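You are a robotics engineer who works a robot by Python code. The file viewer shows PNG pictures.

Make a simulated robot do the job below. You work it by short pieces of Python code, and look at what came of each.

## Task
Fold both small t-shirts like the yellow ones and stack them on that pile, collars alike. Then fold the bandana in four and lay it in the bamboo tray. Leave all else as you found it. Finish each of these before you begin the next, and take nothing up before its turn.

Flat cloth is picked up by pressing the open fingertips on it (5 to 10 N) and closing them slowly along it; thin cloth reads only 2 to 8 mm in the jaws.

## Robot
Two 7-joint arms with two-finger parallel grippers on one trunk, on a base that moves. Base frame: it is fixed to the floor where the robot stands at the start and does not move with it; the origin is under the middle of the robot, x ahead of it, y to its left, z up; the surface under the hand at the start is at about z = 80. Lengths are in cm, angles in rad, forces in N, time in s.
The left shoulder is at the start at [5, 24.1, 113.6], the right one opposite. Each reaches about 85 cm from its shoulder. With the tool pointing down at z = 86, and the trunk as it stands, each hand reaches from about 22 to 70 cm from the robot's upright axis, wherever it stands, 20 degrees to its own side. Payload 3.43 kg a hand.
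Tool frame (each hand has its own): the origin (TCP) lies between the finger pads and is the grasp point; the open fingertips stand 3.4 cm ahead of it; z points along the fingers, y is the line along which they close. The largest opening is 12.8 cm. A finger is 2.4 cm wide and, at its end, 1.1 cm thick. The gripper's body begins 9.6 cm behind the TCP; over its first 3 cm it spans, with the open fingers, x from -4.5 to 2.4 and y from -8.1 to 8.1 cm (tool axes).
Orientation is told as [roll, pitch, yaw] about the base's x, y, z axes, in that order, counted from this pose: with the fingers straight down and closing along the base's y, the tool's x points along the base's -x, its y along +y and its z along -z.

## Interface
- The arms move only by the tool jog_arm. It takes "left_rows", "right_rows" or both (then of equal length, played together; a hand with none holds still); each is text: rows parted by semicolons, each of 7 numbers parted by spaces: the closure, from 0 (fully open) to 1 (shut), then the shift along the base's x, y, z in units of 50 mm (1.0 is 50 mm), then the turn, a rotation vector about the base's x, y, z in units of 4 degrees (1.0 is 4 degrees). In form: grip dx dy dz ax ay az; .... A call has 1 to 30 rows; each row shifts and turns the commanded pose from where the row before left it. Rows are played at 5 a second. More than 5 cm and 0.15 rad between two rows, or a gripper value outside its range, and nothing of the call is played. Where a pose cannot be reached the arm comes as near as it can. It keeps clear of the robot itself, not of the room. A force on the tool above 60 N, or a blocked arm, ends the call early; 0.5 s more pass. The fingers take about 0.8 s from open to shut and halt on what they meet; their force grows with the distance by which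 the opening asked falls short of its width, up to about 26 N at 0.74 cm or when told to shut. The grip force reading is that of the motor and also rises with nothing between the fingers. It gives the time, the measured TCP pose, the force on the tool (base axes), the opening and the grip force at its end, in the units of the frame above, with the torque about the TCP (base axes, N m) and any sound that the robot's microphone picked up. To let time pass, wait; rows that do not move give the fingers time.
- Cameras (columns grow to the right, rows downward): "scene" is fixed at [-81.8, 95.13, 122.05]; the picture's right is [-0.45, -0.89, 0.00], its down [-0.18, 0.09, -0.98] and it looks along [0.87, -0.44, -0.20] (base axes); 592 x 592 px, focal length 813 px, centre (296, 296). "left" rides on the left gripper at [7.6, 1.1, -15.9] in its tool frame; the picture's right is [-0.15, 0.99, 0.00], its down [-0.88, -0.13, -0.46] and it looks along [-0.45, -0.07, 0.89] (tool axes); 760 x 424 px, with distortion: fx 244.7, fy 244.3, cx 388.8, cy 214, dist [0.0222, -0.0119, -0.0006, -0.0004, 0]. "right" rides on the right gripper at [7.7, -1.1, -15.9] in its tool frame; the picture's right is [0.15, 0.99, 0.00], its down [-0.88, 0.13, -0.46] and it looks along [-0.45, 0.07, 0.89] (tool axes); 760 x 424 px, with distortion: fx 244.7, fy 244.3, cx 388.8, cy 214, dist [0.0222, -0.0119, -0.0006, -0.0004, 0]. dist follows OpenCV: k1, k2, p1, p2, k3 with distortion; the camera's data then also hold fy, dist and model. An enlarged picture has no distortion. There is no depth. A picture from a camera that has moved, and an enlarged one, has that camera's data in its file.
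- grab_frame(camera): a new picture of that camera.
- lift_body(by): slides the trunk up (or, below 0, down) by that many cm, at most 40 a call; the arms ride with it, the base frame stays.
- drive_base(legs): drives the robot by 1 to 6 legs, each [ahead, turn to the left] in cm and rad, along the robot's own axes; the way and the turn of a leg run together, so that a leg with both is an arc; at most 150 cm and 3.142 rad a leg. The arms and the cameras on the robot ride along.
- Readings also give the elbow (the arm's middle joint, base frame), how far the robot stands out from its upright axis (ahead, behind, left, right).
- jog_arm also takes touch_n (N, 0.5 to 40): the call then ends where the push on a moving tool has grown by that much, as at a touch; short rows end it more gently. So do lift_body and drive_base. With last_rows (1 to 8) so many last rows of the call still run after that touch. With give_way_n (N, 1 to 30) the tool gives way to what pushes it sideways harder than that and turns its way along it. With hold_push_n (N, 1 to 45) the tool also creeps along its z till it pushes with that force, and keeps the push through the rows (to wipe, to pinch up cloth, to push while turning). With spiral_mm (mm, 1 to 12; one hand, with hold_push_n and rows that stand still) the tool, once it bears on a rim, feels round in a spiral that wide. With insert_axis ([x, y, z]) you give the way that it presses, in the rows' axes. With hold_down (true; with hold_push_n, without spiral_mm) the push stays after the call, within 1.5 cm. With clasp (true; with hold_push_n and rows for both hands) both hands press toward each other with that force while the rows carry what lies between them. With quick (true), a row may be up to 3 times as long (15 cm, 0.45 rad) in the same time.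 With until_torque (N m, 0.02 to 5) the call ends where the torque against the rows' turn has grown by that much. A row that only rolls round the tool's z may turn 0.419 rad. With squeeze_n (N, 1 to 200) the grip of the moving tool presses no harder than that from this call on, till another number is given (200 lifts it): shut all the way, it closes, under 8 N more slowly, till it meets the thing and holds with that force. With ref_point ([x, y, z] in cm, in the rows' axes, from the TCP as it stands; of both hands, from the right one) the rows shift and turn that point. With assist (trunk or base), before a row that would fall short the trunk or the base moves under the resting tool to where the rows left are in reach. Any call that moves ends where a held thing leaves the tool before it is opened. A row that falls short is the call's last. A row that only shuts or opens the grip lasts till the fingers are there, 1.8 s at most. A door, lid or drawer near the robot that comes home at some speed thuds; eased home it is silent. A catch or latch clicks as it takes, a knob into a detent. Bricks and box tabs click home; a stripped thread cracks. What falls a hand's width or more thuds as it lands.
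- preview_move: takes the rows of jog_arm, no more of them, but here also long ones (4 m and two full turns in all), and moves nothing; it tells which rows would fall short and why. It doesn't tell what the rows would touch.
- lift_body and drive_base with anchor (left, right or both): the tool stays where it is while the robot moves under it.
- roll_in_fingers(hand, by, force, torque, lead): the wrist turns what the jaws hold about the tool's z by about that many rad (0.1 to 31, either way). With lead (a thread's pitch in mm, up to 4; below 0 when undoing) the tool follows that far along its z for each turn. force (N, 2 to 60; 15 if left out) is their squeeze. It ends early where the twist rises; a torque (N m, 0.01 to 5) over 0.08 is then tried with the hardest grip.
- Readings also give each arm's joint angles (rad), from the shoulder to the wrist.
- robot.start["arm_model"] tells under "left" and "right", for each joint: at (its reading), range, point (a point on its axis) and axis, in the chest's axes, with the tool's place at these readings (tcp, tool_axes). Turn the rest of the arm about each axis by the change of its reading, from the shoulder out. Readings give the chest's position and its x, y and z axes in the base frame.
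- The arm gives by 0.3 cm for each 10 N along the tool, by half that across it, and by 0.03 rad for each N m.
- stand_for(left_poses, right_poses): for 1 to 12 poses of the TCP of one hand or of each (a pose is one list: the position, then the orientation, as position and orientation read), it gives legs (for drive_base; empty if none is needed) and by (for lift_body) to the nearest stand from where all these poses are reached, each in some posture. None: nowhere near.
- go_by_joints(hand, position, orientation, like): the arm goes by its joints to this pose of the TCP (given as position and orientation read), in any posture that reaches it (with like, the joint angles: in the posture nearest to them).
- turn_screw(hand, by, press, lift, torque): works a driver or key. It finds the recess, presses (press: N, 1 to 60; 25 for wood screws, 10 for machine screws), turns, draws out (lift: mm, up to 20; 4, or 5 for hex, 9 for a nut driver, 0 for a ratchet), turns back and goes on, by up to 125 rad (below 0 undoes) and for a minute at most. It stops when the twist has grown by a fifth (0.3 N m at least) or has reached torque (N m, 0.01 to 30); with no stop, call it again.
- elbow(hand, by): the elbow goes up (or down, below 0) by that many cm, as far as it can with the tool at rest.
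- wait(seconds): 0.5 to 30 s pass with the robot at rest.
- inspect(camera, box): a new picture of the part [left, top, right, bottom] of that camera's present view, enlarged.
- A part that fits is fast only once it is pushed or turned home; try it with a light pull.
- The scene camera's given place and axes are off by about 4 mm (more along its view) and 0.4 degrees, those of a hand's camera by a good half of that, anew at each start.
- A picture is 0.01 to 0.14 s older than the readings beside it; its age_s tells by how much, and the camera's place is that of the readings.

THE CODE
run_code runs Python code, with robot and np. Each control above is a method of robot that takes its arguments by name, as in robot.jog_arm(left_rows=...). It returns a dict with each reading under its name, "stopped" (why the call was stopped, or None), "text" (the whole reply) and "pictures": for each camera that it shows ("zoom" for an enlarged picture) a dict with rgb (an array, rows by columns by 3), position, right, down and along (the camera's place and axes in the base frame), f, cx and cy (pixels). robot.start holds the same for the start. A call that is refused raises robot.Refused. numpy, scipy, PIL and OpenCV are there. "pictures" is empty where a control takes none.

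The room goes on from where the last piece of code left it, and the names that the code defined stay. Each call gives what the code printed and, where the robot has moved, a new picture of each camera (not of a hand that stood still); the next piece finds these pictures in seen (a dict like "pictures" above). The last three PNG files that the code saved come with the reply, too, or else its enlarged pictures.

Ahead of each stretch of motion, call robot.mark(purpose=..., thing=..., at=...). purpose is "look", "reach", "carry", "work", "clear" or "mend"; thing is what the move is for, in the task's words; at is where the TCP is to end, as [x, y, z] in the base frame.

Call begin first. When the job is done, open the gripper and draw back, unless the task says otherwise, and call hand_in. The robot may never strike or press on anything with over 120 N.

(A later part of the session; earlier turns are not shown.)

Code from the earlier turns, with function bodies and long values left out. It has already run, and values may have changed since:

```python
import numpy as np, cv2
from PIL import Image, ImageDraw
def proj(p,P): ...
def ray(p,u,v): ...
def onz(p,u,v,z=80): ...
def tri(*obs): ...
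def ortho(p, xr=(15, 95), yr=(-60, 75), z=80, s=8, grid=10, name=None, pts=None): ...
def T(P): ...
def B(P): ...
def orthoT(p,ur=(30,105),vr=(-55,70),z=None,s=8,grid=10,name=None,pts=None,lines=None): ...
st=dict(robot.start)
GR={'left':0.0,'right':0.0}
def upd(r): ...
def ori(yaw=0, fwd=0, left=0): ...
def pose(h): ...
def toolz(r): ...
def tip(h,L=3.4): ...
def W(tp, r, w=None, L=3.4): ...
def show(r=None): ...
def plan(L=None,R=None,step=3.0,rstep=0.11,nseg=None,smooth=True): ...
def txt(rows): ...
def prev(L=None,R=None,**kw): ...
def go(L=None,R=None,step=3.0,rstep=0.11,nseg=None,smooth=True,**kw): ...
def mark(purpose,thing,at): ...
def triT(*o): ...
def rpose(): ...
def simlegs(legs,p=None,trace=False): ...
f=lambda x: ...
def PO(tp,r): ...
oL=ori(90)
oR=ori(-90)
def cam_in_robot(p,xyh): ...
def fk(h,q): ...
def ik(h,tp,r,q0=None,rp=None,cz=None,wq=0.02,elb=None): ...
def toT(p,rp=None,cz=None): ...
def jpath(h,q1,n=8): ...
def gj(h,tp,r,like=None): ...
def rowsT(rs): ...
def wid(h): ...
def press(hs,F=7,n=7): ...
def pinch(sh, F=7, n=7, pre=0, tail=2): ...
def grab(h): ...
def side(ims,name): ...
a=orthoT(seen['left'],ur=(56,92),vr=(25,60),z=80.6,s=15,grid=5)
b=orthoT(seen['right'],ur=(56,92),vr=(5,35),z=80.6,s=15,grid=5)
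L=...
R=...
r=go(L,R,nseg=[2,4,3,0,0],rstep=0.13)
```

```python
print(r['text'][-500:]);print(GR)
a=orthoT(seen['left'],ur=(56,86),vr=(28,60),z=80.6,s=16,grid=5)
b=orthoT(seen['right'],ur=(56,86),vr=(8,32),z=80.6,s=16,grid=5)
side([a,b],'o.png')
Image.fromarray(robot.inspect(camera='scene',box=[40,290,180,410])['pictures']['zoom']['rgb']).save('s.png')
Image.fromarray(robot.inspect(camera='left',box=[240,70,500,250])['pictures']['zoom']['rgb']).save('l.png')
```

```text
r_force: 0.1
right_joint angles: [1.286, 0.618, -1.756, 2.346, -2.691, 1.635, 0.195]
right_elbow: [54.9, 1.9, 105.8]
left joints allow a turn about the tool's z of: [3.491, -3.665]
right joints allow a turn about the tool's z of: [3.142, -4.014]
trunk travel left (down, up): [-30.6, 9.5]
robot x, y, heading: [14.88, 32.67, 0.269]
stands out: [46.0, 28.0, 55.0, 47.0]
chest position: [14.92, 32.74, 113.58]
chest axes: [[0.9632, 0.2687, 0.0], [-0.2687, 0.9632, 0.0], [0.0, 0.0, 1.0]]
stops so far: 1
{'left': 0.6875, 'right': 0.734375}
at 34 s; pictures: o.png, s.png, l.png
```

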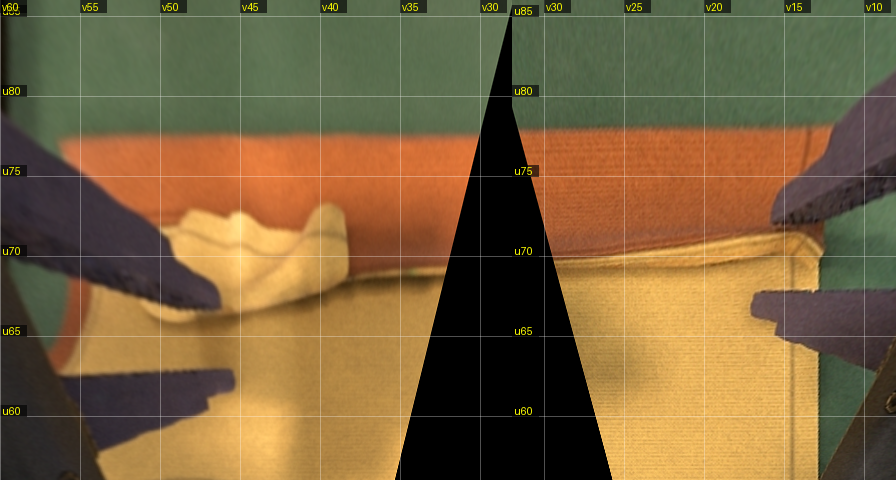

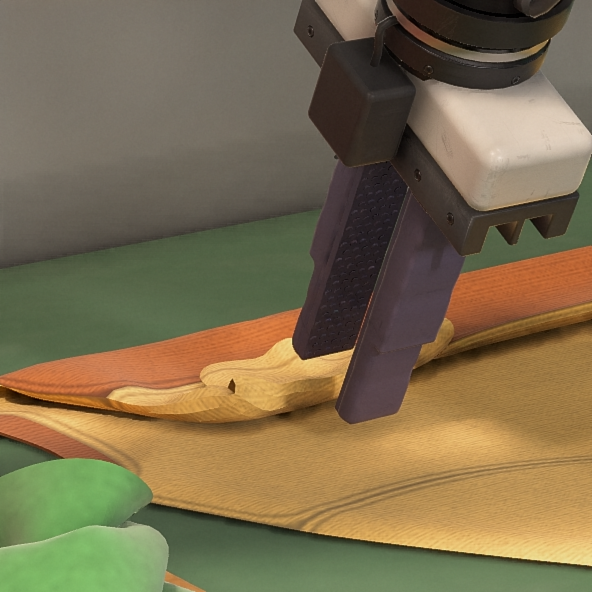

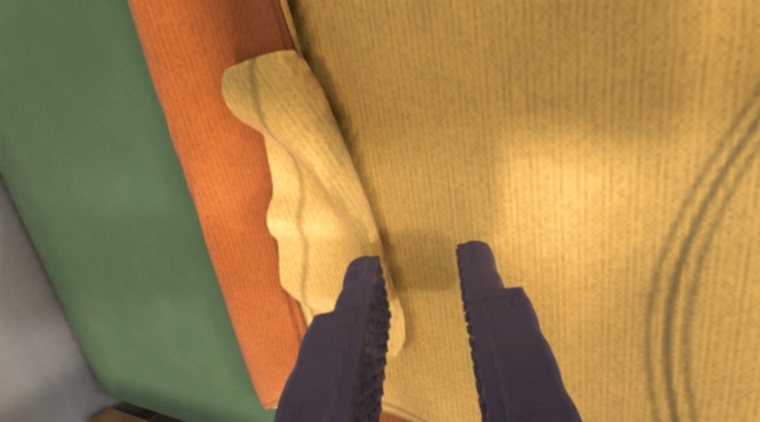

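```python
GR={'left':1-2.6/12.8,'right':1-2.4/12.8}
def go(L=None,R=None,step=3.0,rstep=0.11,nseg=None,smooth=True,check=True,**kw):
    o=plan(L,R,step,rstep,nseg,smooth); n=len(next(iter(o.values())))
    for h in o:
        assert np.linalg.norm(o[h][:,1:4],axis=1).max()<=(3 if kw.get('quick') else 1.0),('too long',np.linalg.norm(o[h][:,1:4],axis=1).max())
    if check:
        import io,contextlib
        with contextlib.redirect_stdout(io.StringIO()): t=prev(L,R,step=step,rstep=rstep,nseg=nseg,smooth=smooth)['text']
        if 'every row is in reach' not in t: raise RuntimeError('NOT MOVED (%d rows): '%n+t)
    nc=int(np.ceil(n/30)); b=np.linspace(0,n,nc+1).astype(int)
    for i in range(nc):
        r=upd(robot.jog_arm(**{h+'_rows':txt(o[h][b[i]:b[i+1]]) for h in o},**kw))
        for h in o: GR[h]=float(o[h][b[i+1]-1,0])
        if r['stopped']: print('STOPPED:',r['stopped']); break
        if 'short' in r['text']: print('SHORT:',[l for l in r['text'].split('\n') if 'short' in l]); break
    return r
print(r['text'][:300])
L=[([67,46,85.5],ori(90,14),3.6),([71.7,45.5,83.6],oL,3.8)]
R=[([66,16,87],ori(-90,25),3.4),([62,16,93],ori(-90,5),3.0)]
mark('mend','flat small t-shirt, far sleeve',L[-1][0])
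r=go(L,R);show()
Image.fromarray(robot.inspect(camera='left',box=[270,70,510,240])['pictures']['zoom']['rgb']).save('l.png')
```

```text
clock: 33.9
left_position: [46.32, 61.68, 85.28]
left_orientation: [-0.548, 0.002, 1.861]
left_ft_force: [1.4, -3.0, -0.6]
left_torque: [0.43, 0.18, 0.59]
left_width: 2.56
left_gripper_force: 0.1
left_joint angles: [1.311, 0.995, -1.691, 2.51, -2.478, 1.491, 0.031]
left_elbow: [23.8, 86.1, 108.6]
le
left tip [71.64 45.48 83.56] z [-0. -0. -1.] y [-1.  0.  0.] w 3.86 gf 0.0 F [-0.06 -1.65 -0.2 ] j [ 1.46  0.7  -1.51  1.69 -1.65  1.57 -0.58]
right tip [61.98 16.02 92.99] z [ 0.09 -0.   -1.  ] y [1.   0.   0.09] w 2.98 gf 0.0 F [ 2.66 -4.83 -1.5 ] j [ 1.58  0.6  -1.36  2.07 -1.55  1.75 -0.12]
t 36.1 robot [23.4  27.22] -0.014 chest z 113.42 stopped None
at 36 s; pictures: scene, right, left, l.png
```

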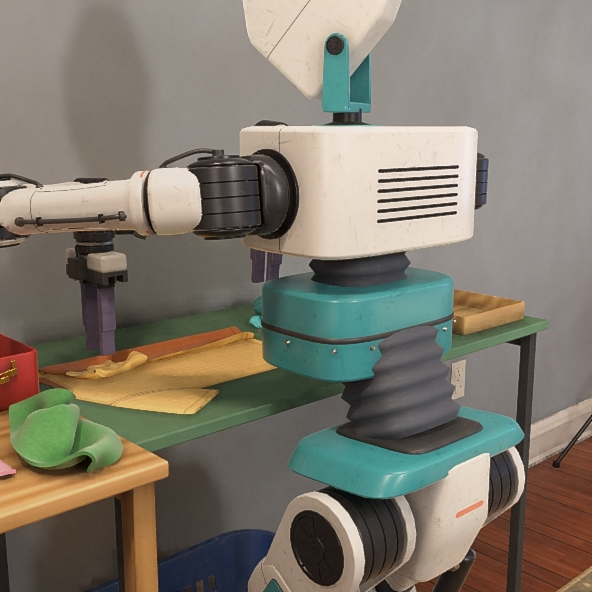

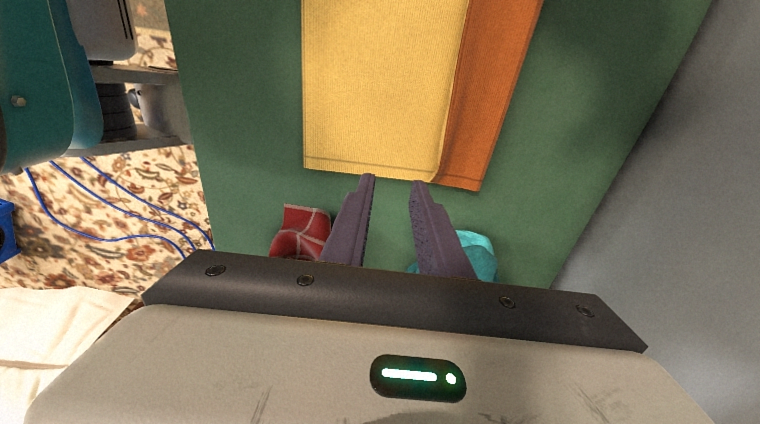

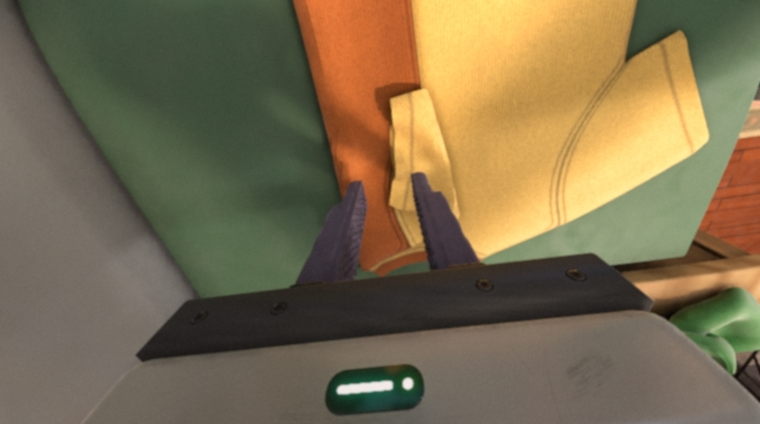

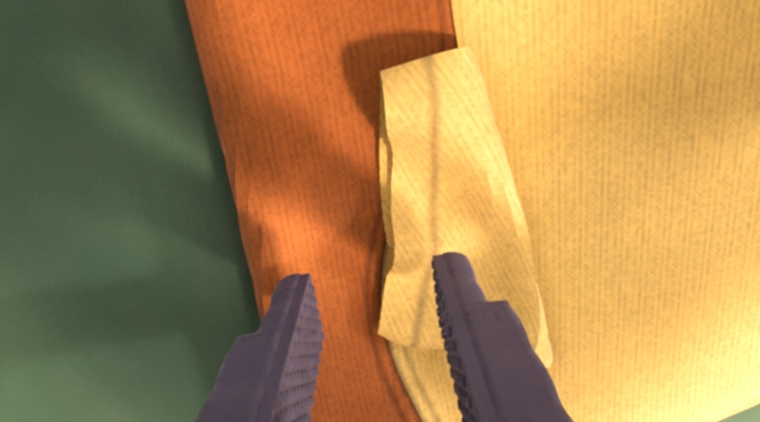

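```python
def zoom(cam,box,name=None):
    p=robot.inspect(camera=cam,box=[int(b) for b in box])['pictures']['zoom']
    if name: Image.fromarray(p['rgb']).save(name)
    return p
zl=zoom('left',[270,70,510,240]);zs=zoom('scene',[60,320,160,400],'s.png')
a=orthoT(zl,ur=(62,82),vr=(34,54),z=81.2,s=25,grid=2,name='o.png')
for z in (80.8,81.5,82.5): print(z,T(onz(zl,380,335,z)),T(onz(zl,382,70,z)))
```

```text
80.8 [71.85 48.05 80.8 ] [70.38 38.57 80.8 ]
81.5 [71.8  47.73 81.5 ] [70.38 38.55 81.5 ]
82.5 [71.74 47.27 82.5 ] [70.39 38.51 82.5 ]
at 36 s; pictures: s.png, o.png
```

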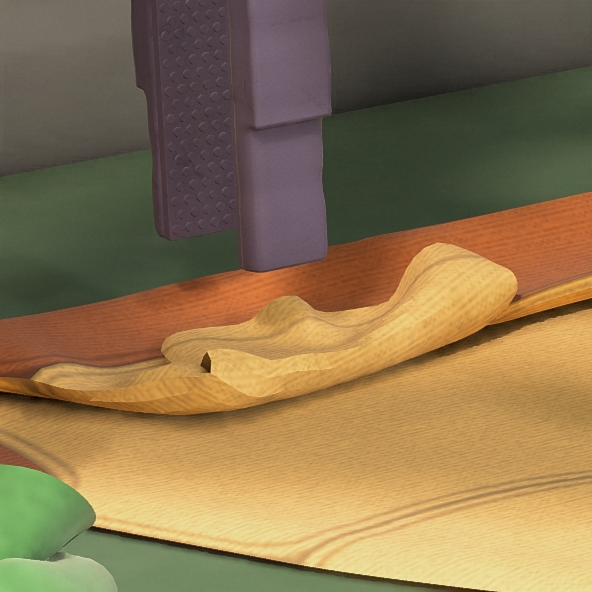

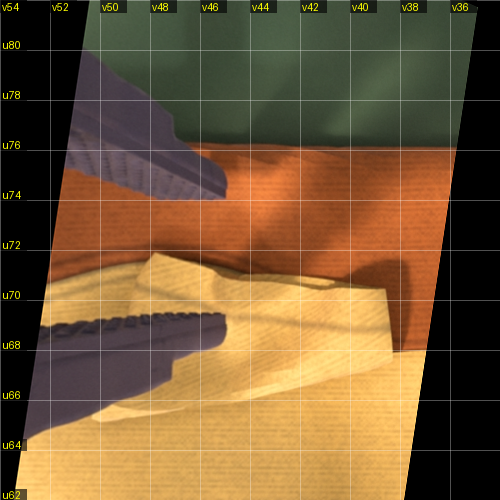

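```python
mark('mend','flat small t-shirt, far sleeve',[69,45.5,80.8])
r=go(L=[([70.7,45.5,80.8],oL,3.6)],step=1.0);show()
r=pinch({'left':(-1.5,0)},F=None,n=6);show()
r=go(L=[([68.5,45.7,83.6],ori(90,4))],step=1.2);show()
zs=zoom('scene',[50,310,170,410],'s.png')
```

```text
left tip [70.72 45.52 80.87] z [ 0.  0. -1.] y [-1.  0. -0.] w 3.57 gf 0.1 F [ 0.39 -2.61  1.2 ] j [ 1.42  0.72 -1.54  1.73 -1.7   1.52 -0.55]
right tip [61.97 16.02 92.97] z [ 0.09 -0.   -1.  ] y [1.   0.   0.09] w 2.98 gf 0.1 F [ 2.37 -4.75 -1.2 ] j [ 1.58  0.6  -1.36  2.07 -1.55  1.75 -0.12]
t 37.1 robot [23.4  27.22] -0.014 chest z 113.42 stopped None
left tip [69.28 45.57 80.85] z [ 0.01  0.   -1.  ] y [-1.  0. -0.] w 0.25 gf 25.9 F [ 1.72 -3.41 -0.7 ] j [ 1.41  0.74 -1.54  1.79 -1.71  1.52 -0.51]
right tip [61.98 16.01 92.97] z [ 0.09 -0.   -1.  ] y [1.   0.   0.09] w 2.98 gf 0.0 F [ 2.41 -4.97 -1.4 ] j [ 1.58  0.6  -1.36  2.07 -1.55  1.75 -0.12]
t 38.7 robot [23.4  27.22] -0.014 chest z 113.42 stopped None
left tip [68.48 45.69 83.51] z [ 0.06 -0.   -1.  ] y [-1.   -0.01 -0.06] w 0.25 gf 26.3 F [-0.21 -1.81 -1.5 ] j [ 1.46  0.8  -1.54  1.91 -1.71  1.52 -0.44]
right tip [61.98 16.02 92.95] z [ 0.09 -0.   -1.  ] y [1.   0.   0.09] w 2.98 gf 0.2 F [ 2.51 -5.   -0.6 ] j [ 1.58  0.6  -1.36  2.07 -1.55  1.75 -0.12]
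t 40.1 robot [23.4  27.22] -0.014 chest z 113.52 stopped None
at 40 s; pictures: scene, left, s.png
```

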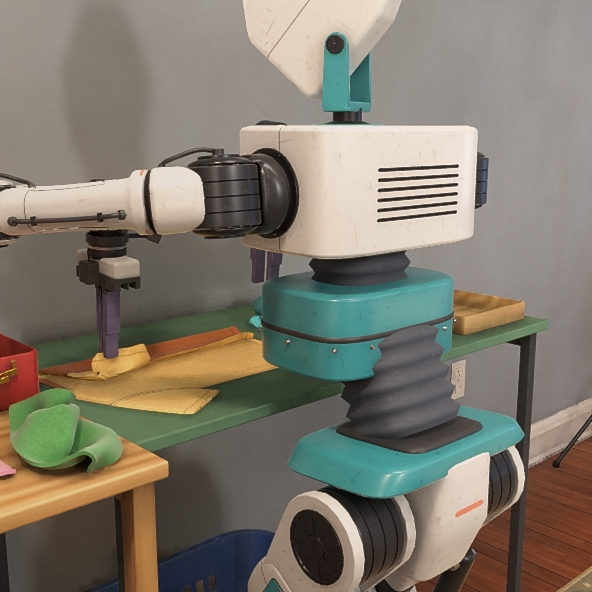

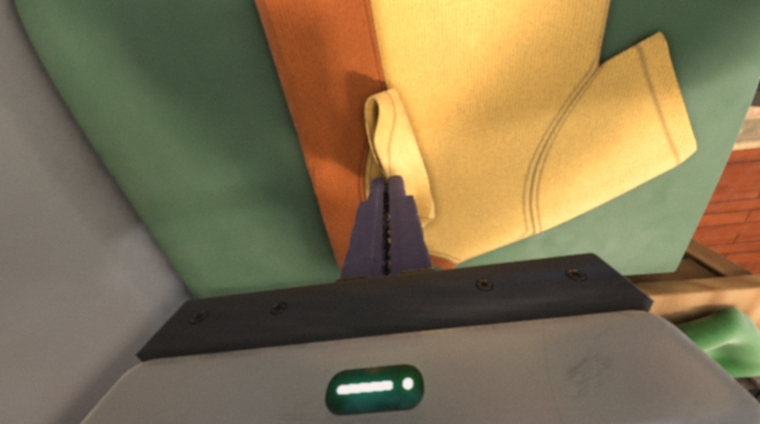

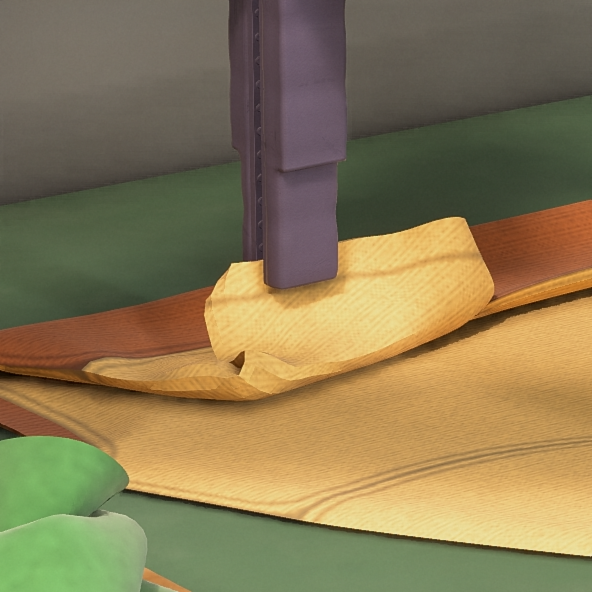

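```python
mark('mend','flat small t-shirt, far sleeve',[61.5,46,81.6])
r=go(L=[([65,45.9,84.2],ori(90,12)),([61.4,46,81.7],ori(90,20))],step=1.5)
mark('clear','flat small t-shirt, far sleeve',[58,46,90])
r=go(L=[([60.8,46,82.0],None,2.4),([58.6,46,82.3],ori(90,14),2.4),([57,45,91],ori(90,0),3)],nseg=[3,2,0]);show()
orthoT(grab('left'),ur=(38,82),vr=(28,60),z=80.6,s=15,grid=5,name='o.png')
zs=zoom('scene',[30,290,280,430],'s.png')
```

```text
left tip [56.98 44.95 91.07] z [ 0. -0. -1.] y [-1.    0.01 -0.  ] w 3.02 gf 0.0 F [-0.54 -3.28 -1.  ] j [ 1.6   0.9  -1.42  2.27 -1.45  1.68 -0.18]
right tip [61.98 16.02 92.97] z [ 0.09 -0.   -1.  ] y [1.   0.   0.09] w 2.98 gf 0.3 F [ 1.85 -5.12  0.1 ] j [ 1.58  0.6  -1.36  2.07 -1.55  1.75 -0.12]
t 44.9 robot [23.4  27.22] -0.014 chest z 113.45 stopped None
at 45 s; pictures: scene, left, o.png, s.png
```

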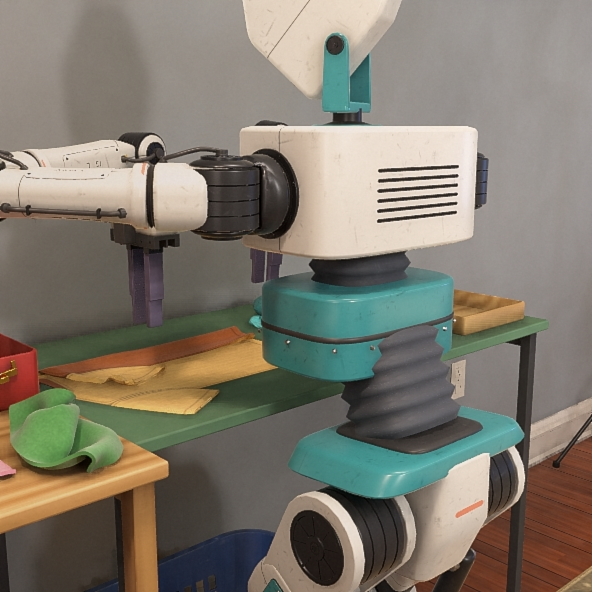

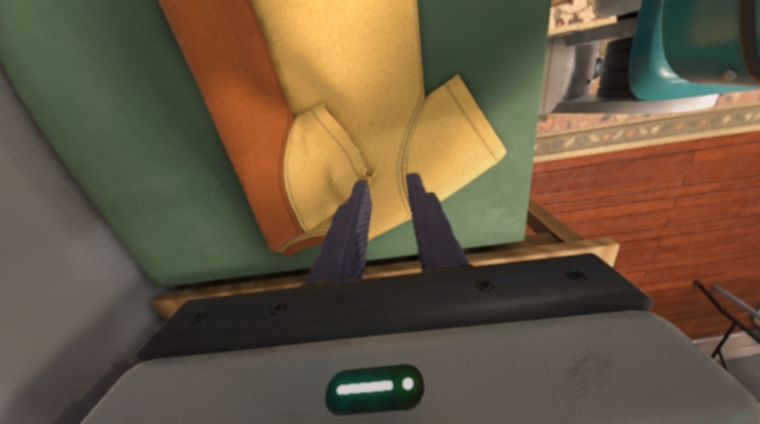

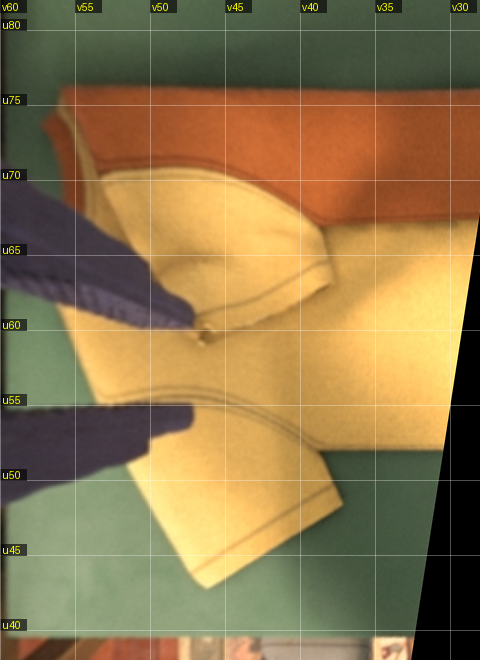

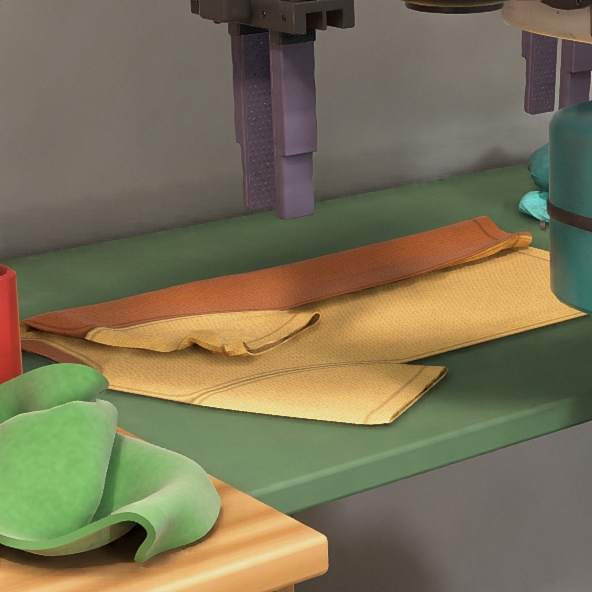

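```python
mark('reach','flat small t-shirt, near sleeve and hem corner',[44,45.3,82])
r=upd(robot.drive_base(legs=[[-7.0,0.0]]));show()
L=[([44.0,45.2,81.6],oL,3.0)]
R=[([52.5,15.6,81.6],oR,3.0)]
r=go(L,R);show()
a=orthoT(grab('left'),ur=(38,62),vr=(32,54),z=80.3,s=20,grid=2)
b=orthoT(grab('right'),ur=(44,68),vr=(8,28),z=80.3,s=20,grid=2)
side([a,b],'o.png')
```

```text
left tip [50.14 45.04 91.06] z [ 0. -0. -1.] y [-1.    0.01 -0.  ] w 3.02 gf 0.1 F [-1.05 -2.19 -1.4 ] j [ 1.6   0.9  -1.42  2.27 -1.45  1.68 -0.18]
right tip [55.14 16.09 92.99] z [ 0.09 -0.   -1.  ] y [1.   0.   0.09] w 2.98 gf 0.0 F [ 3.34 -6.07 -1.7 ] j [ 1.58  0.6  -1.36  2.07 -1.55  1.75 -0.12]
t 46.1 robot [16.66 27.45] -0.016 chest z 113.45 stopped None
left tip [43.98 45.21 81.62] z [ 0. -0. -1.] y [-1. -0. -0.] w 3.02 gf 0.1 F [ 0.1  -2.53  1.6 ] j [ 1.37  0.95 -1.59  2.49 -1.78  1.55 -0.02]
right tip [52.5  15.61 81.54] z [ 0. -0. -1.] y [1. 0. 0.] w 2.98 gf 0.0 F [ 2.55 -5.22 -0.2 ] j [ 1.36  0.63 -1.51  2.1  -1.75  1.6  -0.13]
t 47.5 robot [16.62 27.45] -0.016 chest z 113.45 stopped None
at 48 s; pictures: scene, right, left, o.png
```

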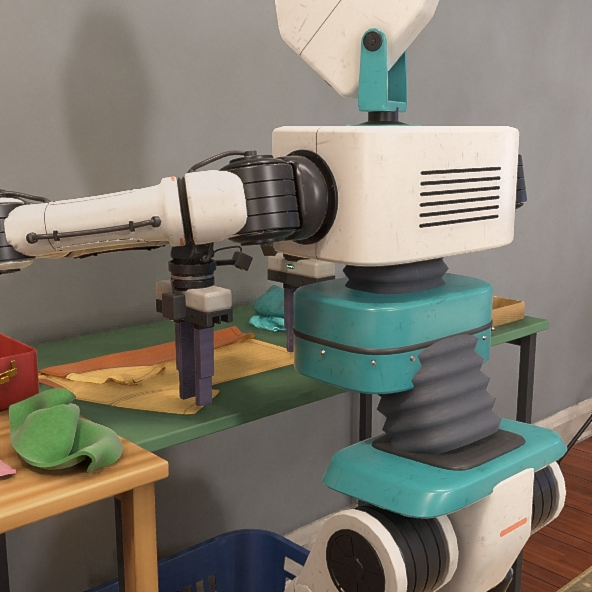

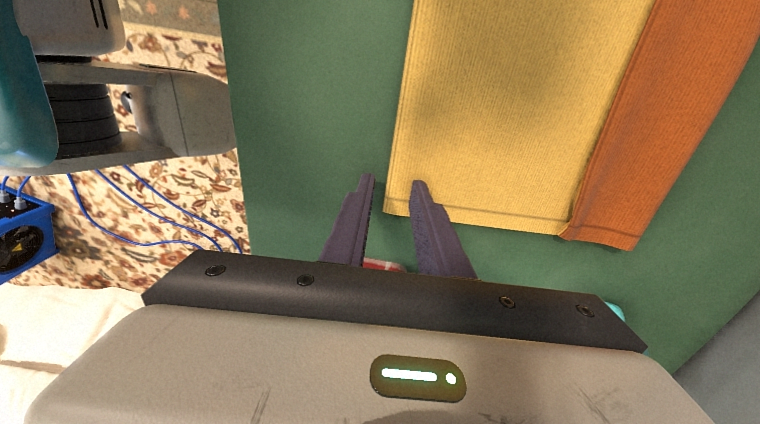

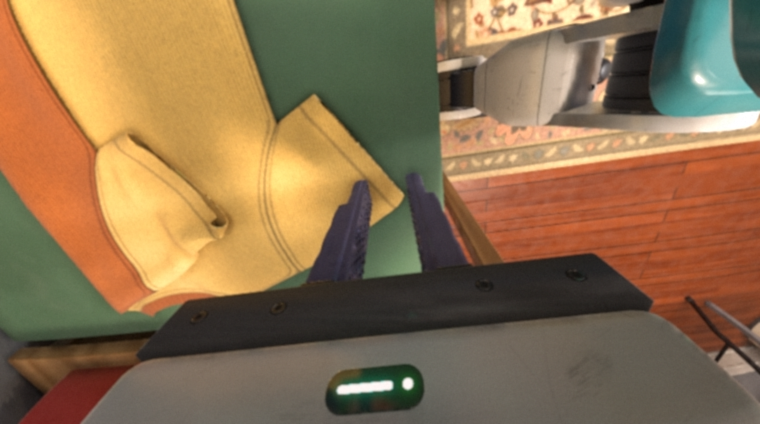

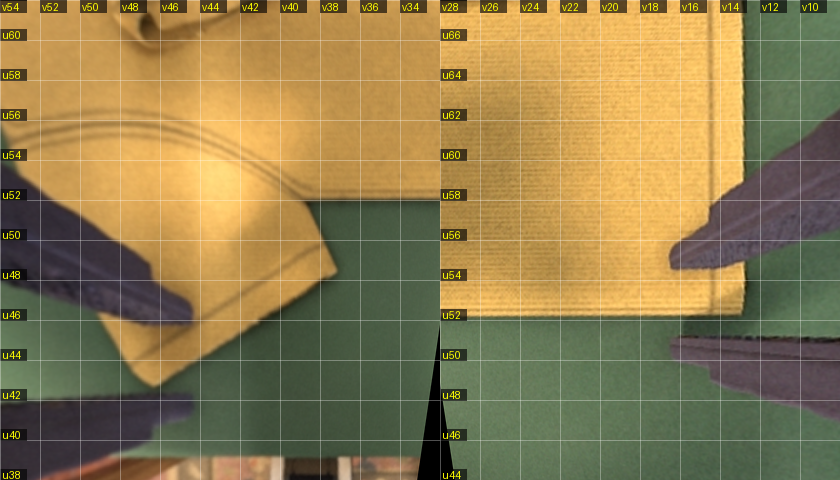

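```python
mark('reach','flat small t-shirt, near sleeve and hem corner',[45.7,45.3,80.2])
r=go([([44.4,45.3,80.4],oL)],[([52.9,15.6,80.35],oR)],step=1)
r=pinch({'left':(1.3,0),'right':(1.3,0)},pre=5,n=6);show()
side([Image.fromarray(zoom(h,[310,120,470,240])['rgb']).resize((500,375)) for h in('left','right')],'z.png')
```

```text
left tip [45.64 45.31 80.22] z [ 0.  0. -1.] y [-1. -0. -0.] w 0.29 gf 4.1 F [-2.88 -2.39  5.3 ] j [ 1.34  0.94 -1.6   2.42 -1.82  1.53 -0.07]
right tip [54.13 15.66 80.17] z [ 0.    0.01 -1.  ] y [ 1. -0.  0.] w 0.55 gf 4.7 F [-0.78 -5.19  6.2 ] j [ 1.33  0.63 -1.52  2.03 -1.78  1.57 -0.18]
t 51.2 robot [16.62 27.45] -0.016 chest z 113.46 stopped None
at 51 s; pictures: scene, right, left, z.png
```

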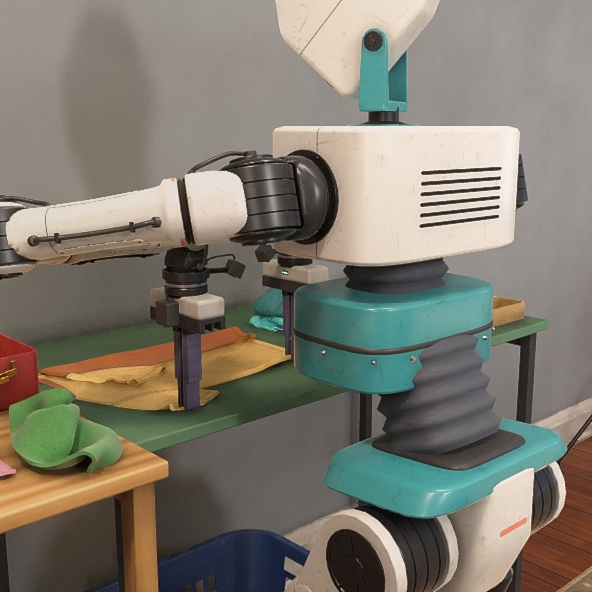

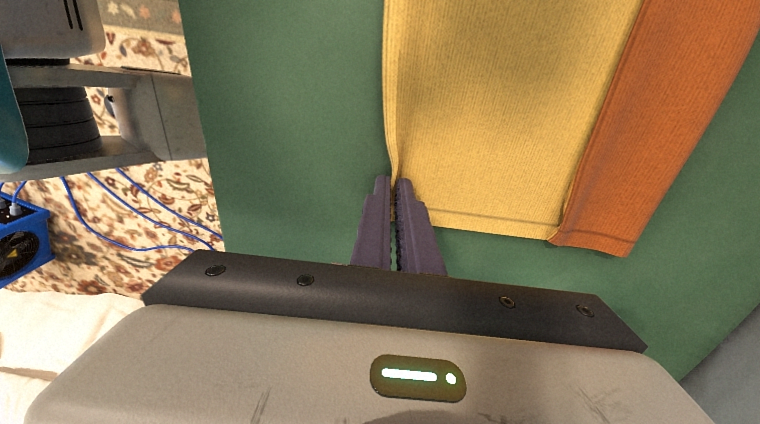

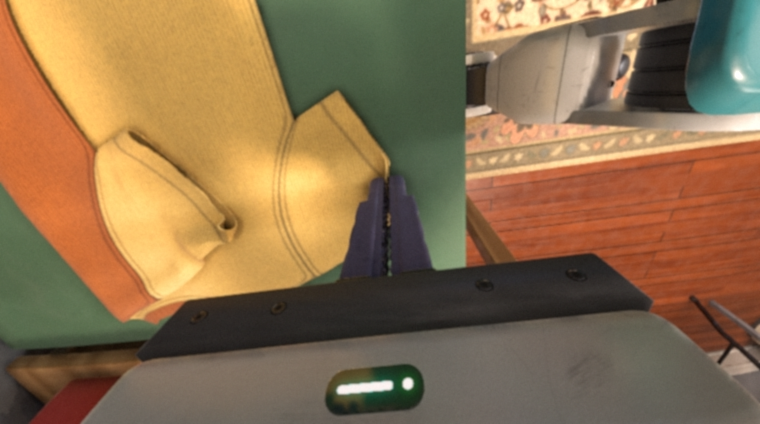

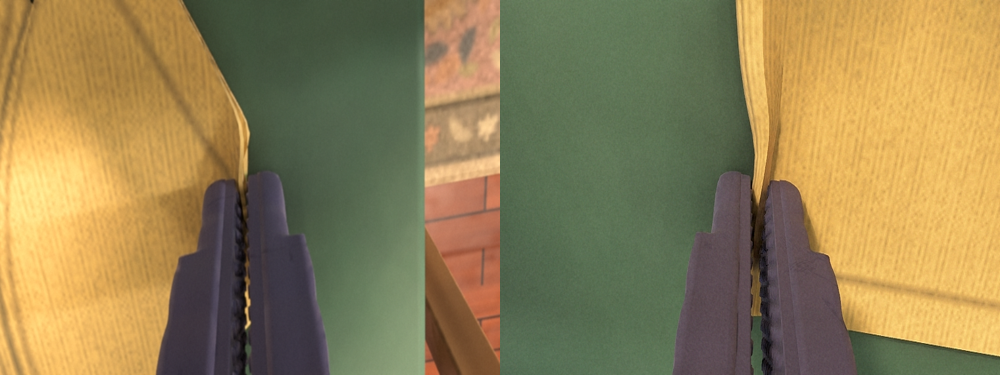

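```python
L=[([48.5,45.3,87.0],ori(90,0)),([58,45.3,91.3],ori(90,-6)),([67.5,45.3,88],ori(90,-13)),([72.2,45.3,82.8],ori(90,-16))]
R=[([55.2,15.65,83.0],ori(-90,-3)),([58.8,15.65,84.8],ori(-90,-12)),([62.4,15.65,83.8],ori(-90,-21)),([64.5,15.65,82.0],ori(-90,-26))]
mark('work','flat small t-shirt, near side fold',L[-1][0])
r=go(L,R,step=2.2);show()
a=orthoT(grab('left'),ur=(50,84),vr=(28,60),z=80.8,s=15,grid=5)
b=orthoT(grab('right'),ur=(50,84),vr=(8,32),z=80.8,s=15,grid=5)
side([a,b],'o.png')
```

```text
left tip [72.36 45.24 82.59] z [-0.28 -0.   -0.96] y [-0.96 -0.    0.28] w 0.27 gf 3.0 F [-2.58 -2.06 -0.8 ] j [ 1.47  0.26 -1.53  0.71 -1.51  1.76 -1.09]
right tip [64.59 15.59 81.69] z [-0.44 -0.   -0.9 ] y [ 0.9   0.   -0.44] w 0.48 gf 3.2 F [ 1.64 -4.75  0.8 ] j [ 1.4   0.2  -1.49  0.87 -1.45  1.86 -0.88]
t 56.1 robot [16.62 27.45] -0.016 chest z 113.48 stopped None
at 56 s; pictures: scene, right, left, o.png
```

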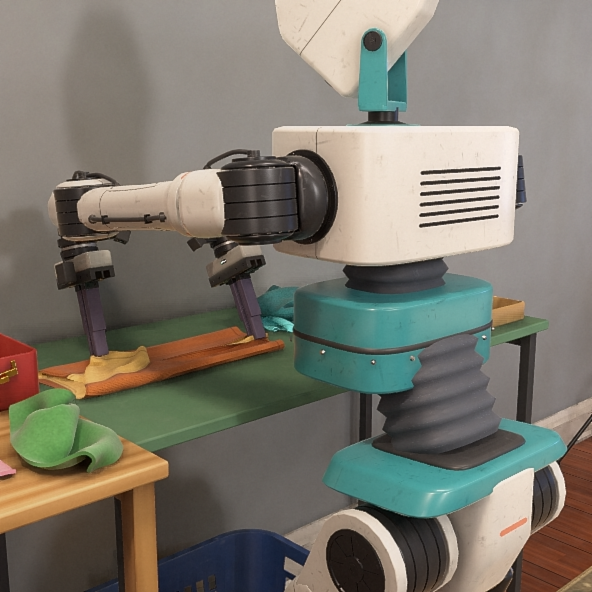

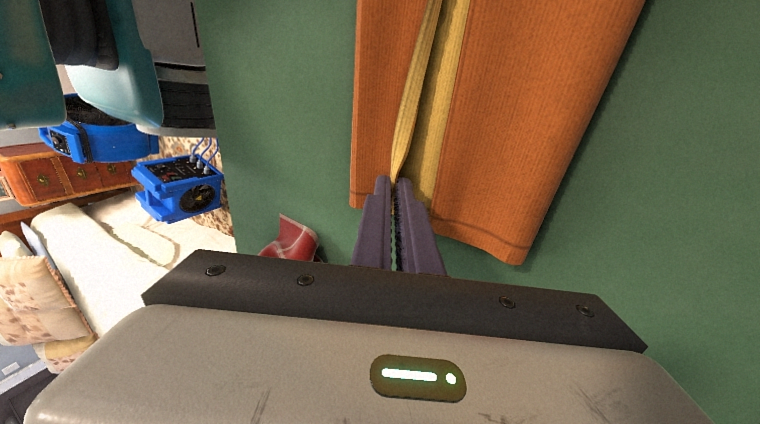

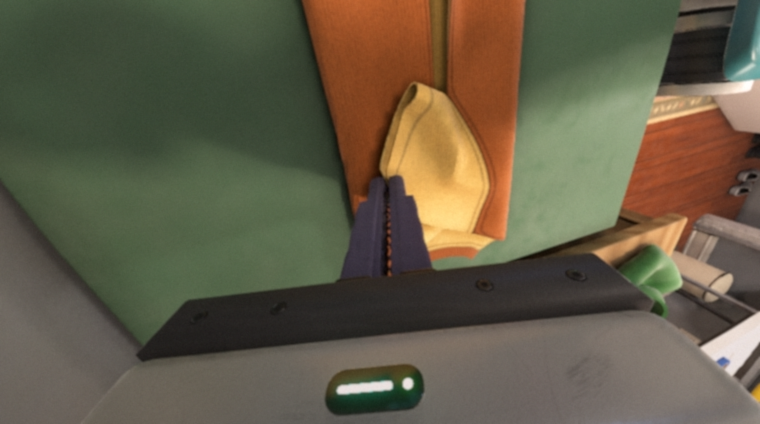

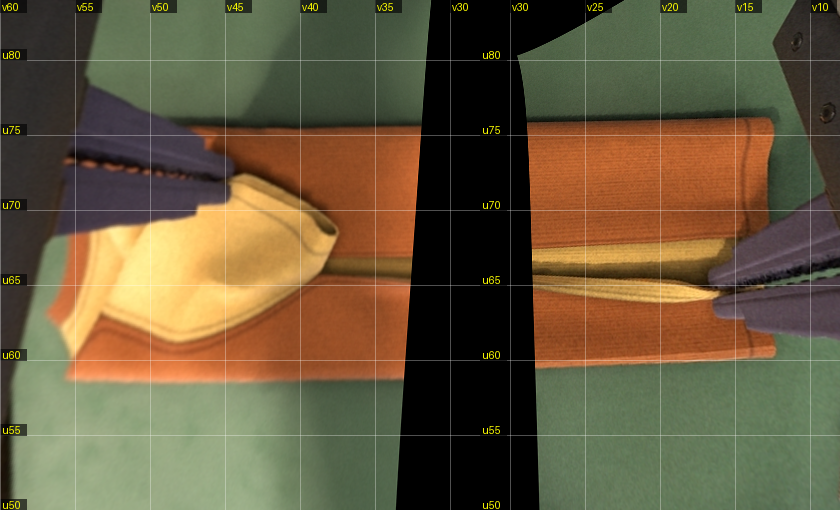

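```python
L=[([72.4,45.25,82.2],None,0),([73.2,45.25,82.6],None,2.2),([75.3,45.25,83.0],ori(90,-10),2.2),([72,46,94],ori(90,0),3)]
R=[([63.3,15.6,81.6],None,0),([64.1,15.6,82.0],None,2.2),([66.4,15.6,82.2],ori(-90,-20),2.2),([67,18,94],ori(-90,0),3)]
mark('clear','flat small t-shirt, near side fold',L[-1][0])
r=go(L,R,nseg=[2,4,2,0]);show()
Ql=grab('left');Qr=grab('right')
a=orthoT(Ql,ur=(50,84),vr=(28,60),z=80.8,s=15,grid=5)
b=orthoT(Qr,ur=(50,84),vr=(8,32),z=80.8,s=15,grid=5)
side([a,b],'o.png')
zs=zoom('scene',[30,280,300,430],'s.png')
```

```text
left tip [72.03 46.12 94.03] z [ 0.    0.01 -1.  ] y [-1.  0. -0.] w 2.98 gf 0.0 F [-0.74 -2.91 -0.7 ] j [ 1.66  0.54 -1.47  1.3  -1.54  1.74 -0.79]
right tip [66.98 17.96 94.  ] z [-0.  0. -1.] y [ 1. -0. -0.] w 2.98 gf 0.0 F [ 3.04 -4.94 -1.4 ] j [ 1.62  0.38 -1.4   1.44 -1.55  1.76 -0.51]
t 59.5 robot [16.62 27.45] -0.016 chest z 113.47 stopped None
at 59 s; pictures: scene, right, left, o.png, s.png
```

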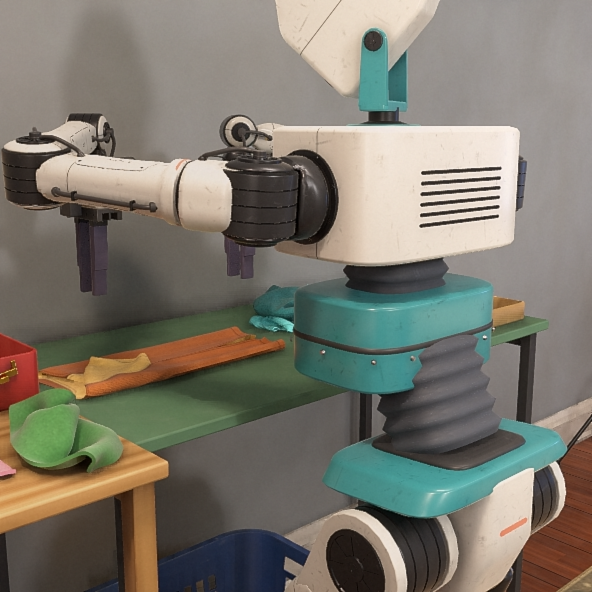

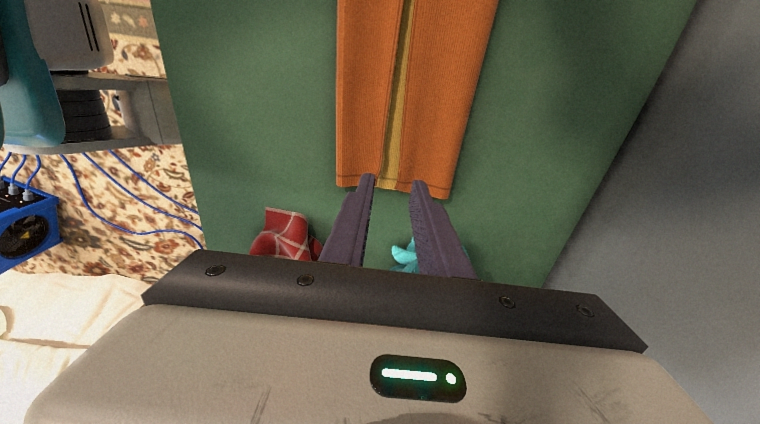

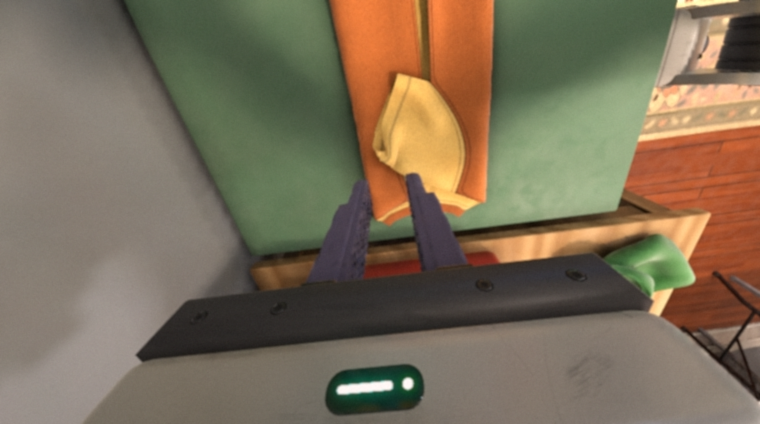

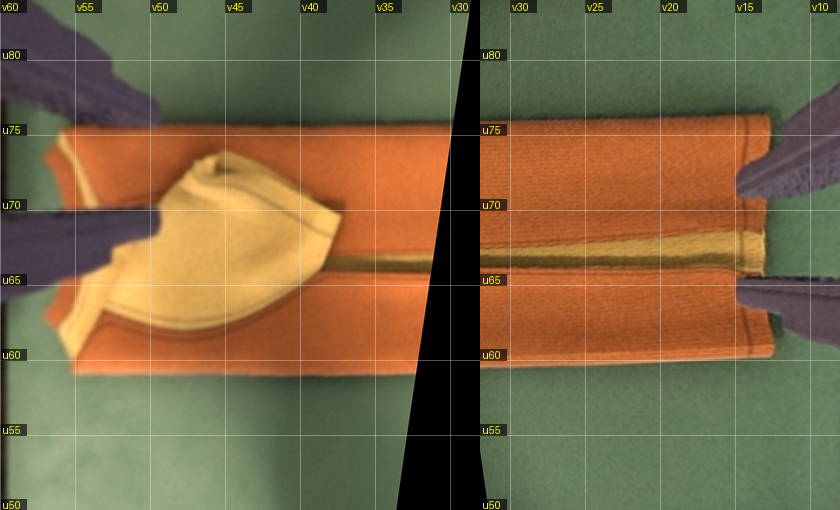

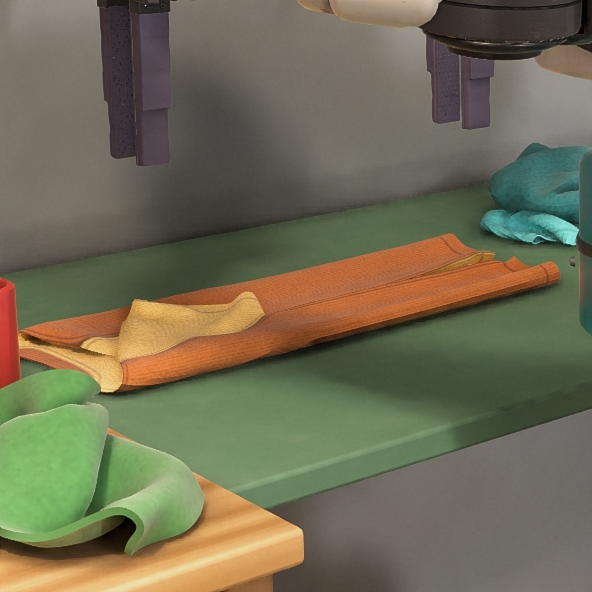

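```python
L=[([69,32,92],ori(50),3.2),([67.3,14.4,82.2],ori(0),3.2)]
R=[([64,2,100],ori(-90),3.2),([63,-12,103],ori(-90),3.2)]
mark('reach','flat small t-shirt, hem',L[-1][0])
r=go(L,R,step=3.5,rstep=0.13);show()
Ql=grab('left');Qr=grab('right')
orthoT(Ql,ur=(55,80),vr=(4,28),z=80.4,s=20,grid=2,name='o.png')
```

```text
Traceback (most recent call last):
  File "code33", line 5, in <module>
    r=go(L,R,step=3.5,rstep=0.13);show()
  File "code25", line 10, in go
    if 'every row is in reach' not in t: raise RuntimeError('NOT MOVED (%d rows): '%n+t)
                                         ^^^^^^^^^^^^^^^^^^^^^^^^^^^^^^^^^^^^^^^^^^^^^^^
RuntimeError: NOT MOVED (13 rows): left hand would fall short: row 13 (row 13: the arm would meet the robot's body; short by 0.8 cm and 0.035 rad; no clear posture reaches the last pose from here; it does with the base 20.0 cm ahead and 0.0 to the left; it does with the tool turned by [-0.506, -0.14, 0.0] rad about the base axes; with assist the robot looks for a place from which the rows are in reach)
at 59 s; pictures: scene
```

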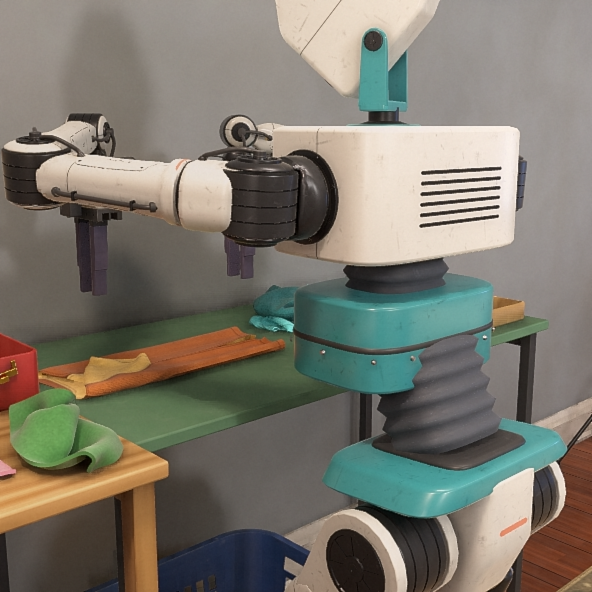

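```python
mark('reach','flat small t-shirt, hem',L[-1][0])
r=upd(robot.drive_base(legs=[[6.0,0.0]]));show()
L=[([71,32,92],ori(50),3.2),([67.3,14.4,82.2],ori(0),3.2)]
R=[([68,2,100],ori(-90),3.2),([66,-12,103],ori(-90),3.2)]
r=go(L,R,step=3.5,rstep=0.13);show()
Ql=grab('left');Qr=grab('right')
orthoT(Ql,ur=(55,80),vr=(4,28),z=80.4,s=20,grid=2,name='o.png')
```

```text
left tip [78.1  46.01 94.  ] z [-0.    0.01 -1.  ] y [-1.  0.  0.] w 2.98 gf 0.1 F [-0.41 -2.48 -0.5 ] j [ 1.66  0.54 -1.47  1.29 -1.54  1.74 -0.8 ]
right tip [73.09 17.98 93.96] z [-0.  0. -1.] y [ 1. -0. -0.] w 2.98 gf 0.1 F [ 2.81 -4.67 -0.8 ] j [ 1.62  0.37 -1.4   1.43 -1.55  1.76 -0.51]
t 60.7 robot [22.62 27.33] -0.011 chest z 113.47 stopped None
left tip [67.3  14.45 82.22] z [ 0.  0. -1.] y [-0.  1. -0.] w 3.28 gf 0.1 F [-1.12  0.43  0.5 ] j [ 1.48 -0.2  -1.59  1.1  -1.65  1.53 -1.83]
right tip [ 65.98 -12.01 103.03] z [ 0.  0. -1.] y [ 1. -0.  0.] w 3.3 gf 0.1 F [ 3.52 -5.08 -1.2 ] j [ 1.92  1.14 -1.49  1.64 -1.39  1.95 -1.04]
t 63.8 robot [22.65 27.33] -0.011 chest z 113.44 stopped None
at 64 s; pictures: scene, right, left, o.png
```

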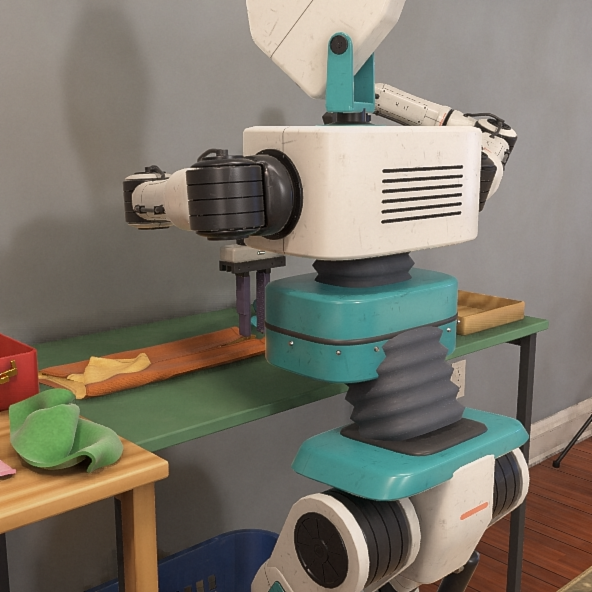

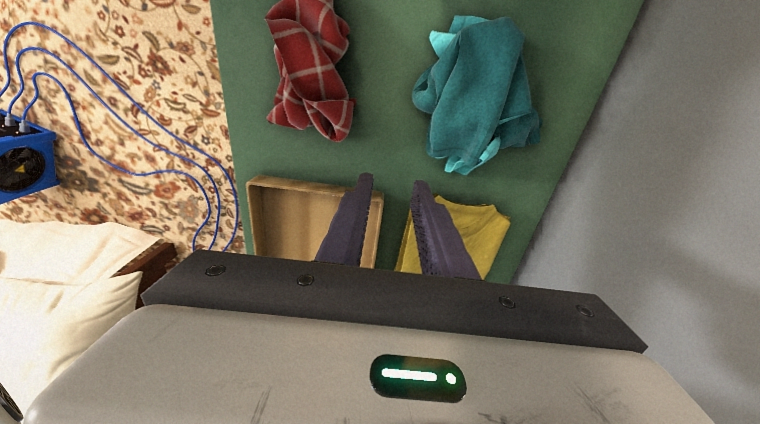

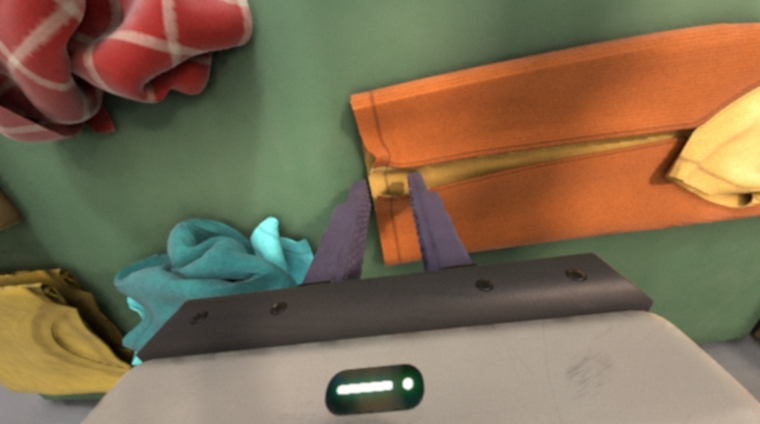

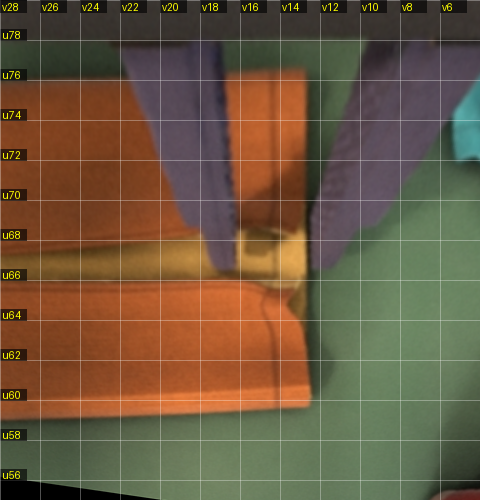

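```python
Q_teal1=zoom('right',[380,5,580,190])
mark('reach','flat small t-shirt, hem',[67.3,15.4,80.2])
r=go(L=[([67.3,14.05,80.35],ori(0))],step=1)
r=pinch({'left':(0,1.4)},pre=5,n=6);show()
if st['left_width']>0.15:
    mark('work','flat small t-shirt, half fold',[66.7,53.5,83])
    r=go(L=[([67.3,17.5,87.5],ori(0)),([67.2,25,95],ori(0)),([67.0,35,97],ori(0))],step=2.5);show()
    zs=zoom('scene',[30,220,300,430],'s.png')
```

```text
left tip [67.12 15.25 80.3 ] z [-0. -0. -1.] y [-0.  1. -0.] w 0.38 gf 26.6 F [ 0.1  -2.53  7.8 ] j [ 1.45 -0.17 -1.61  1.13 -1.67  1.5  -1.82]
right tip [ 65.92 -12.03 103.03] z [ 0.  0. -1.] y [ 1. -0.  0.] w 3.3 gf 0.0 F [ 3.27 -4.18 -1.  ] j [ 1.92  1.14 -1.49  1.64 -1.39  1.95 -1.04]
t 68.1 robot [22.65 27.33] -0.011 chest z 113.44 stopped None
left tip [66.98 35.19 96.64] z [-0. -0. -1.] y [-0.  1. -0.] w 0.36 gf 25.8 F [-0.13 -2.25 -1.2 ] j [ 1.73  0.45 -1.45  1.69 -1.4   1.74 -1.87]
right tip [ 65.97 -12.04 103.  ] z [ 0.  0. -1.] y [ 1. -0.  0.] w 3.3 gf 0.0 F [ 3.25 -4.59 -0.6 ] j [ 1.92  1.14 -1.49  1.64 -1.39  1.95 -1.04]
t 71.4 robot [22.65 27.33] -0.011 chest z 113.43 stopped None
at 72 s; pictures: scene, left, s.png
```

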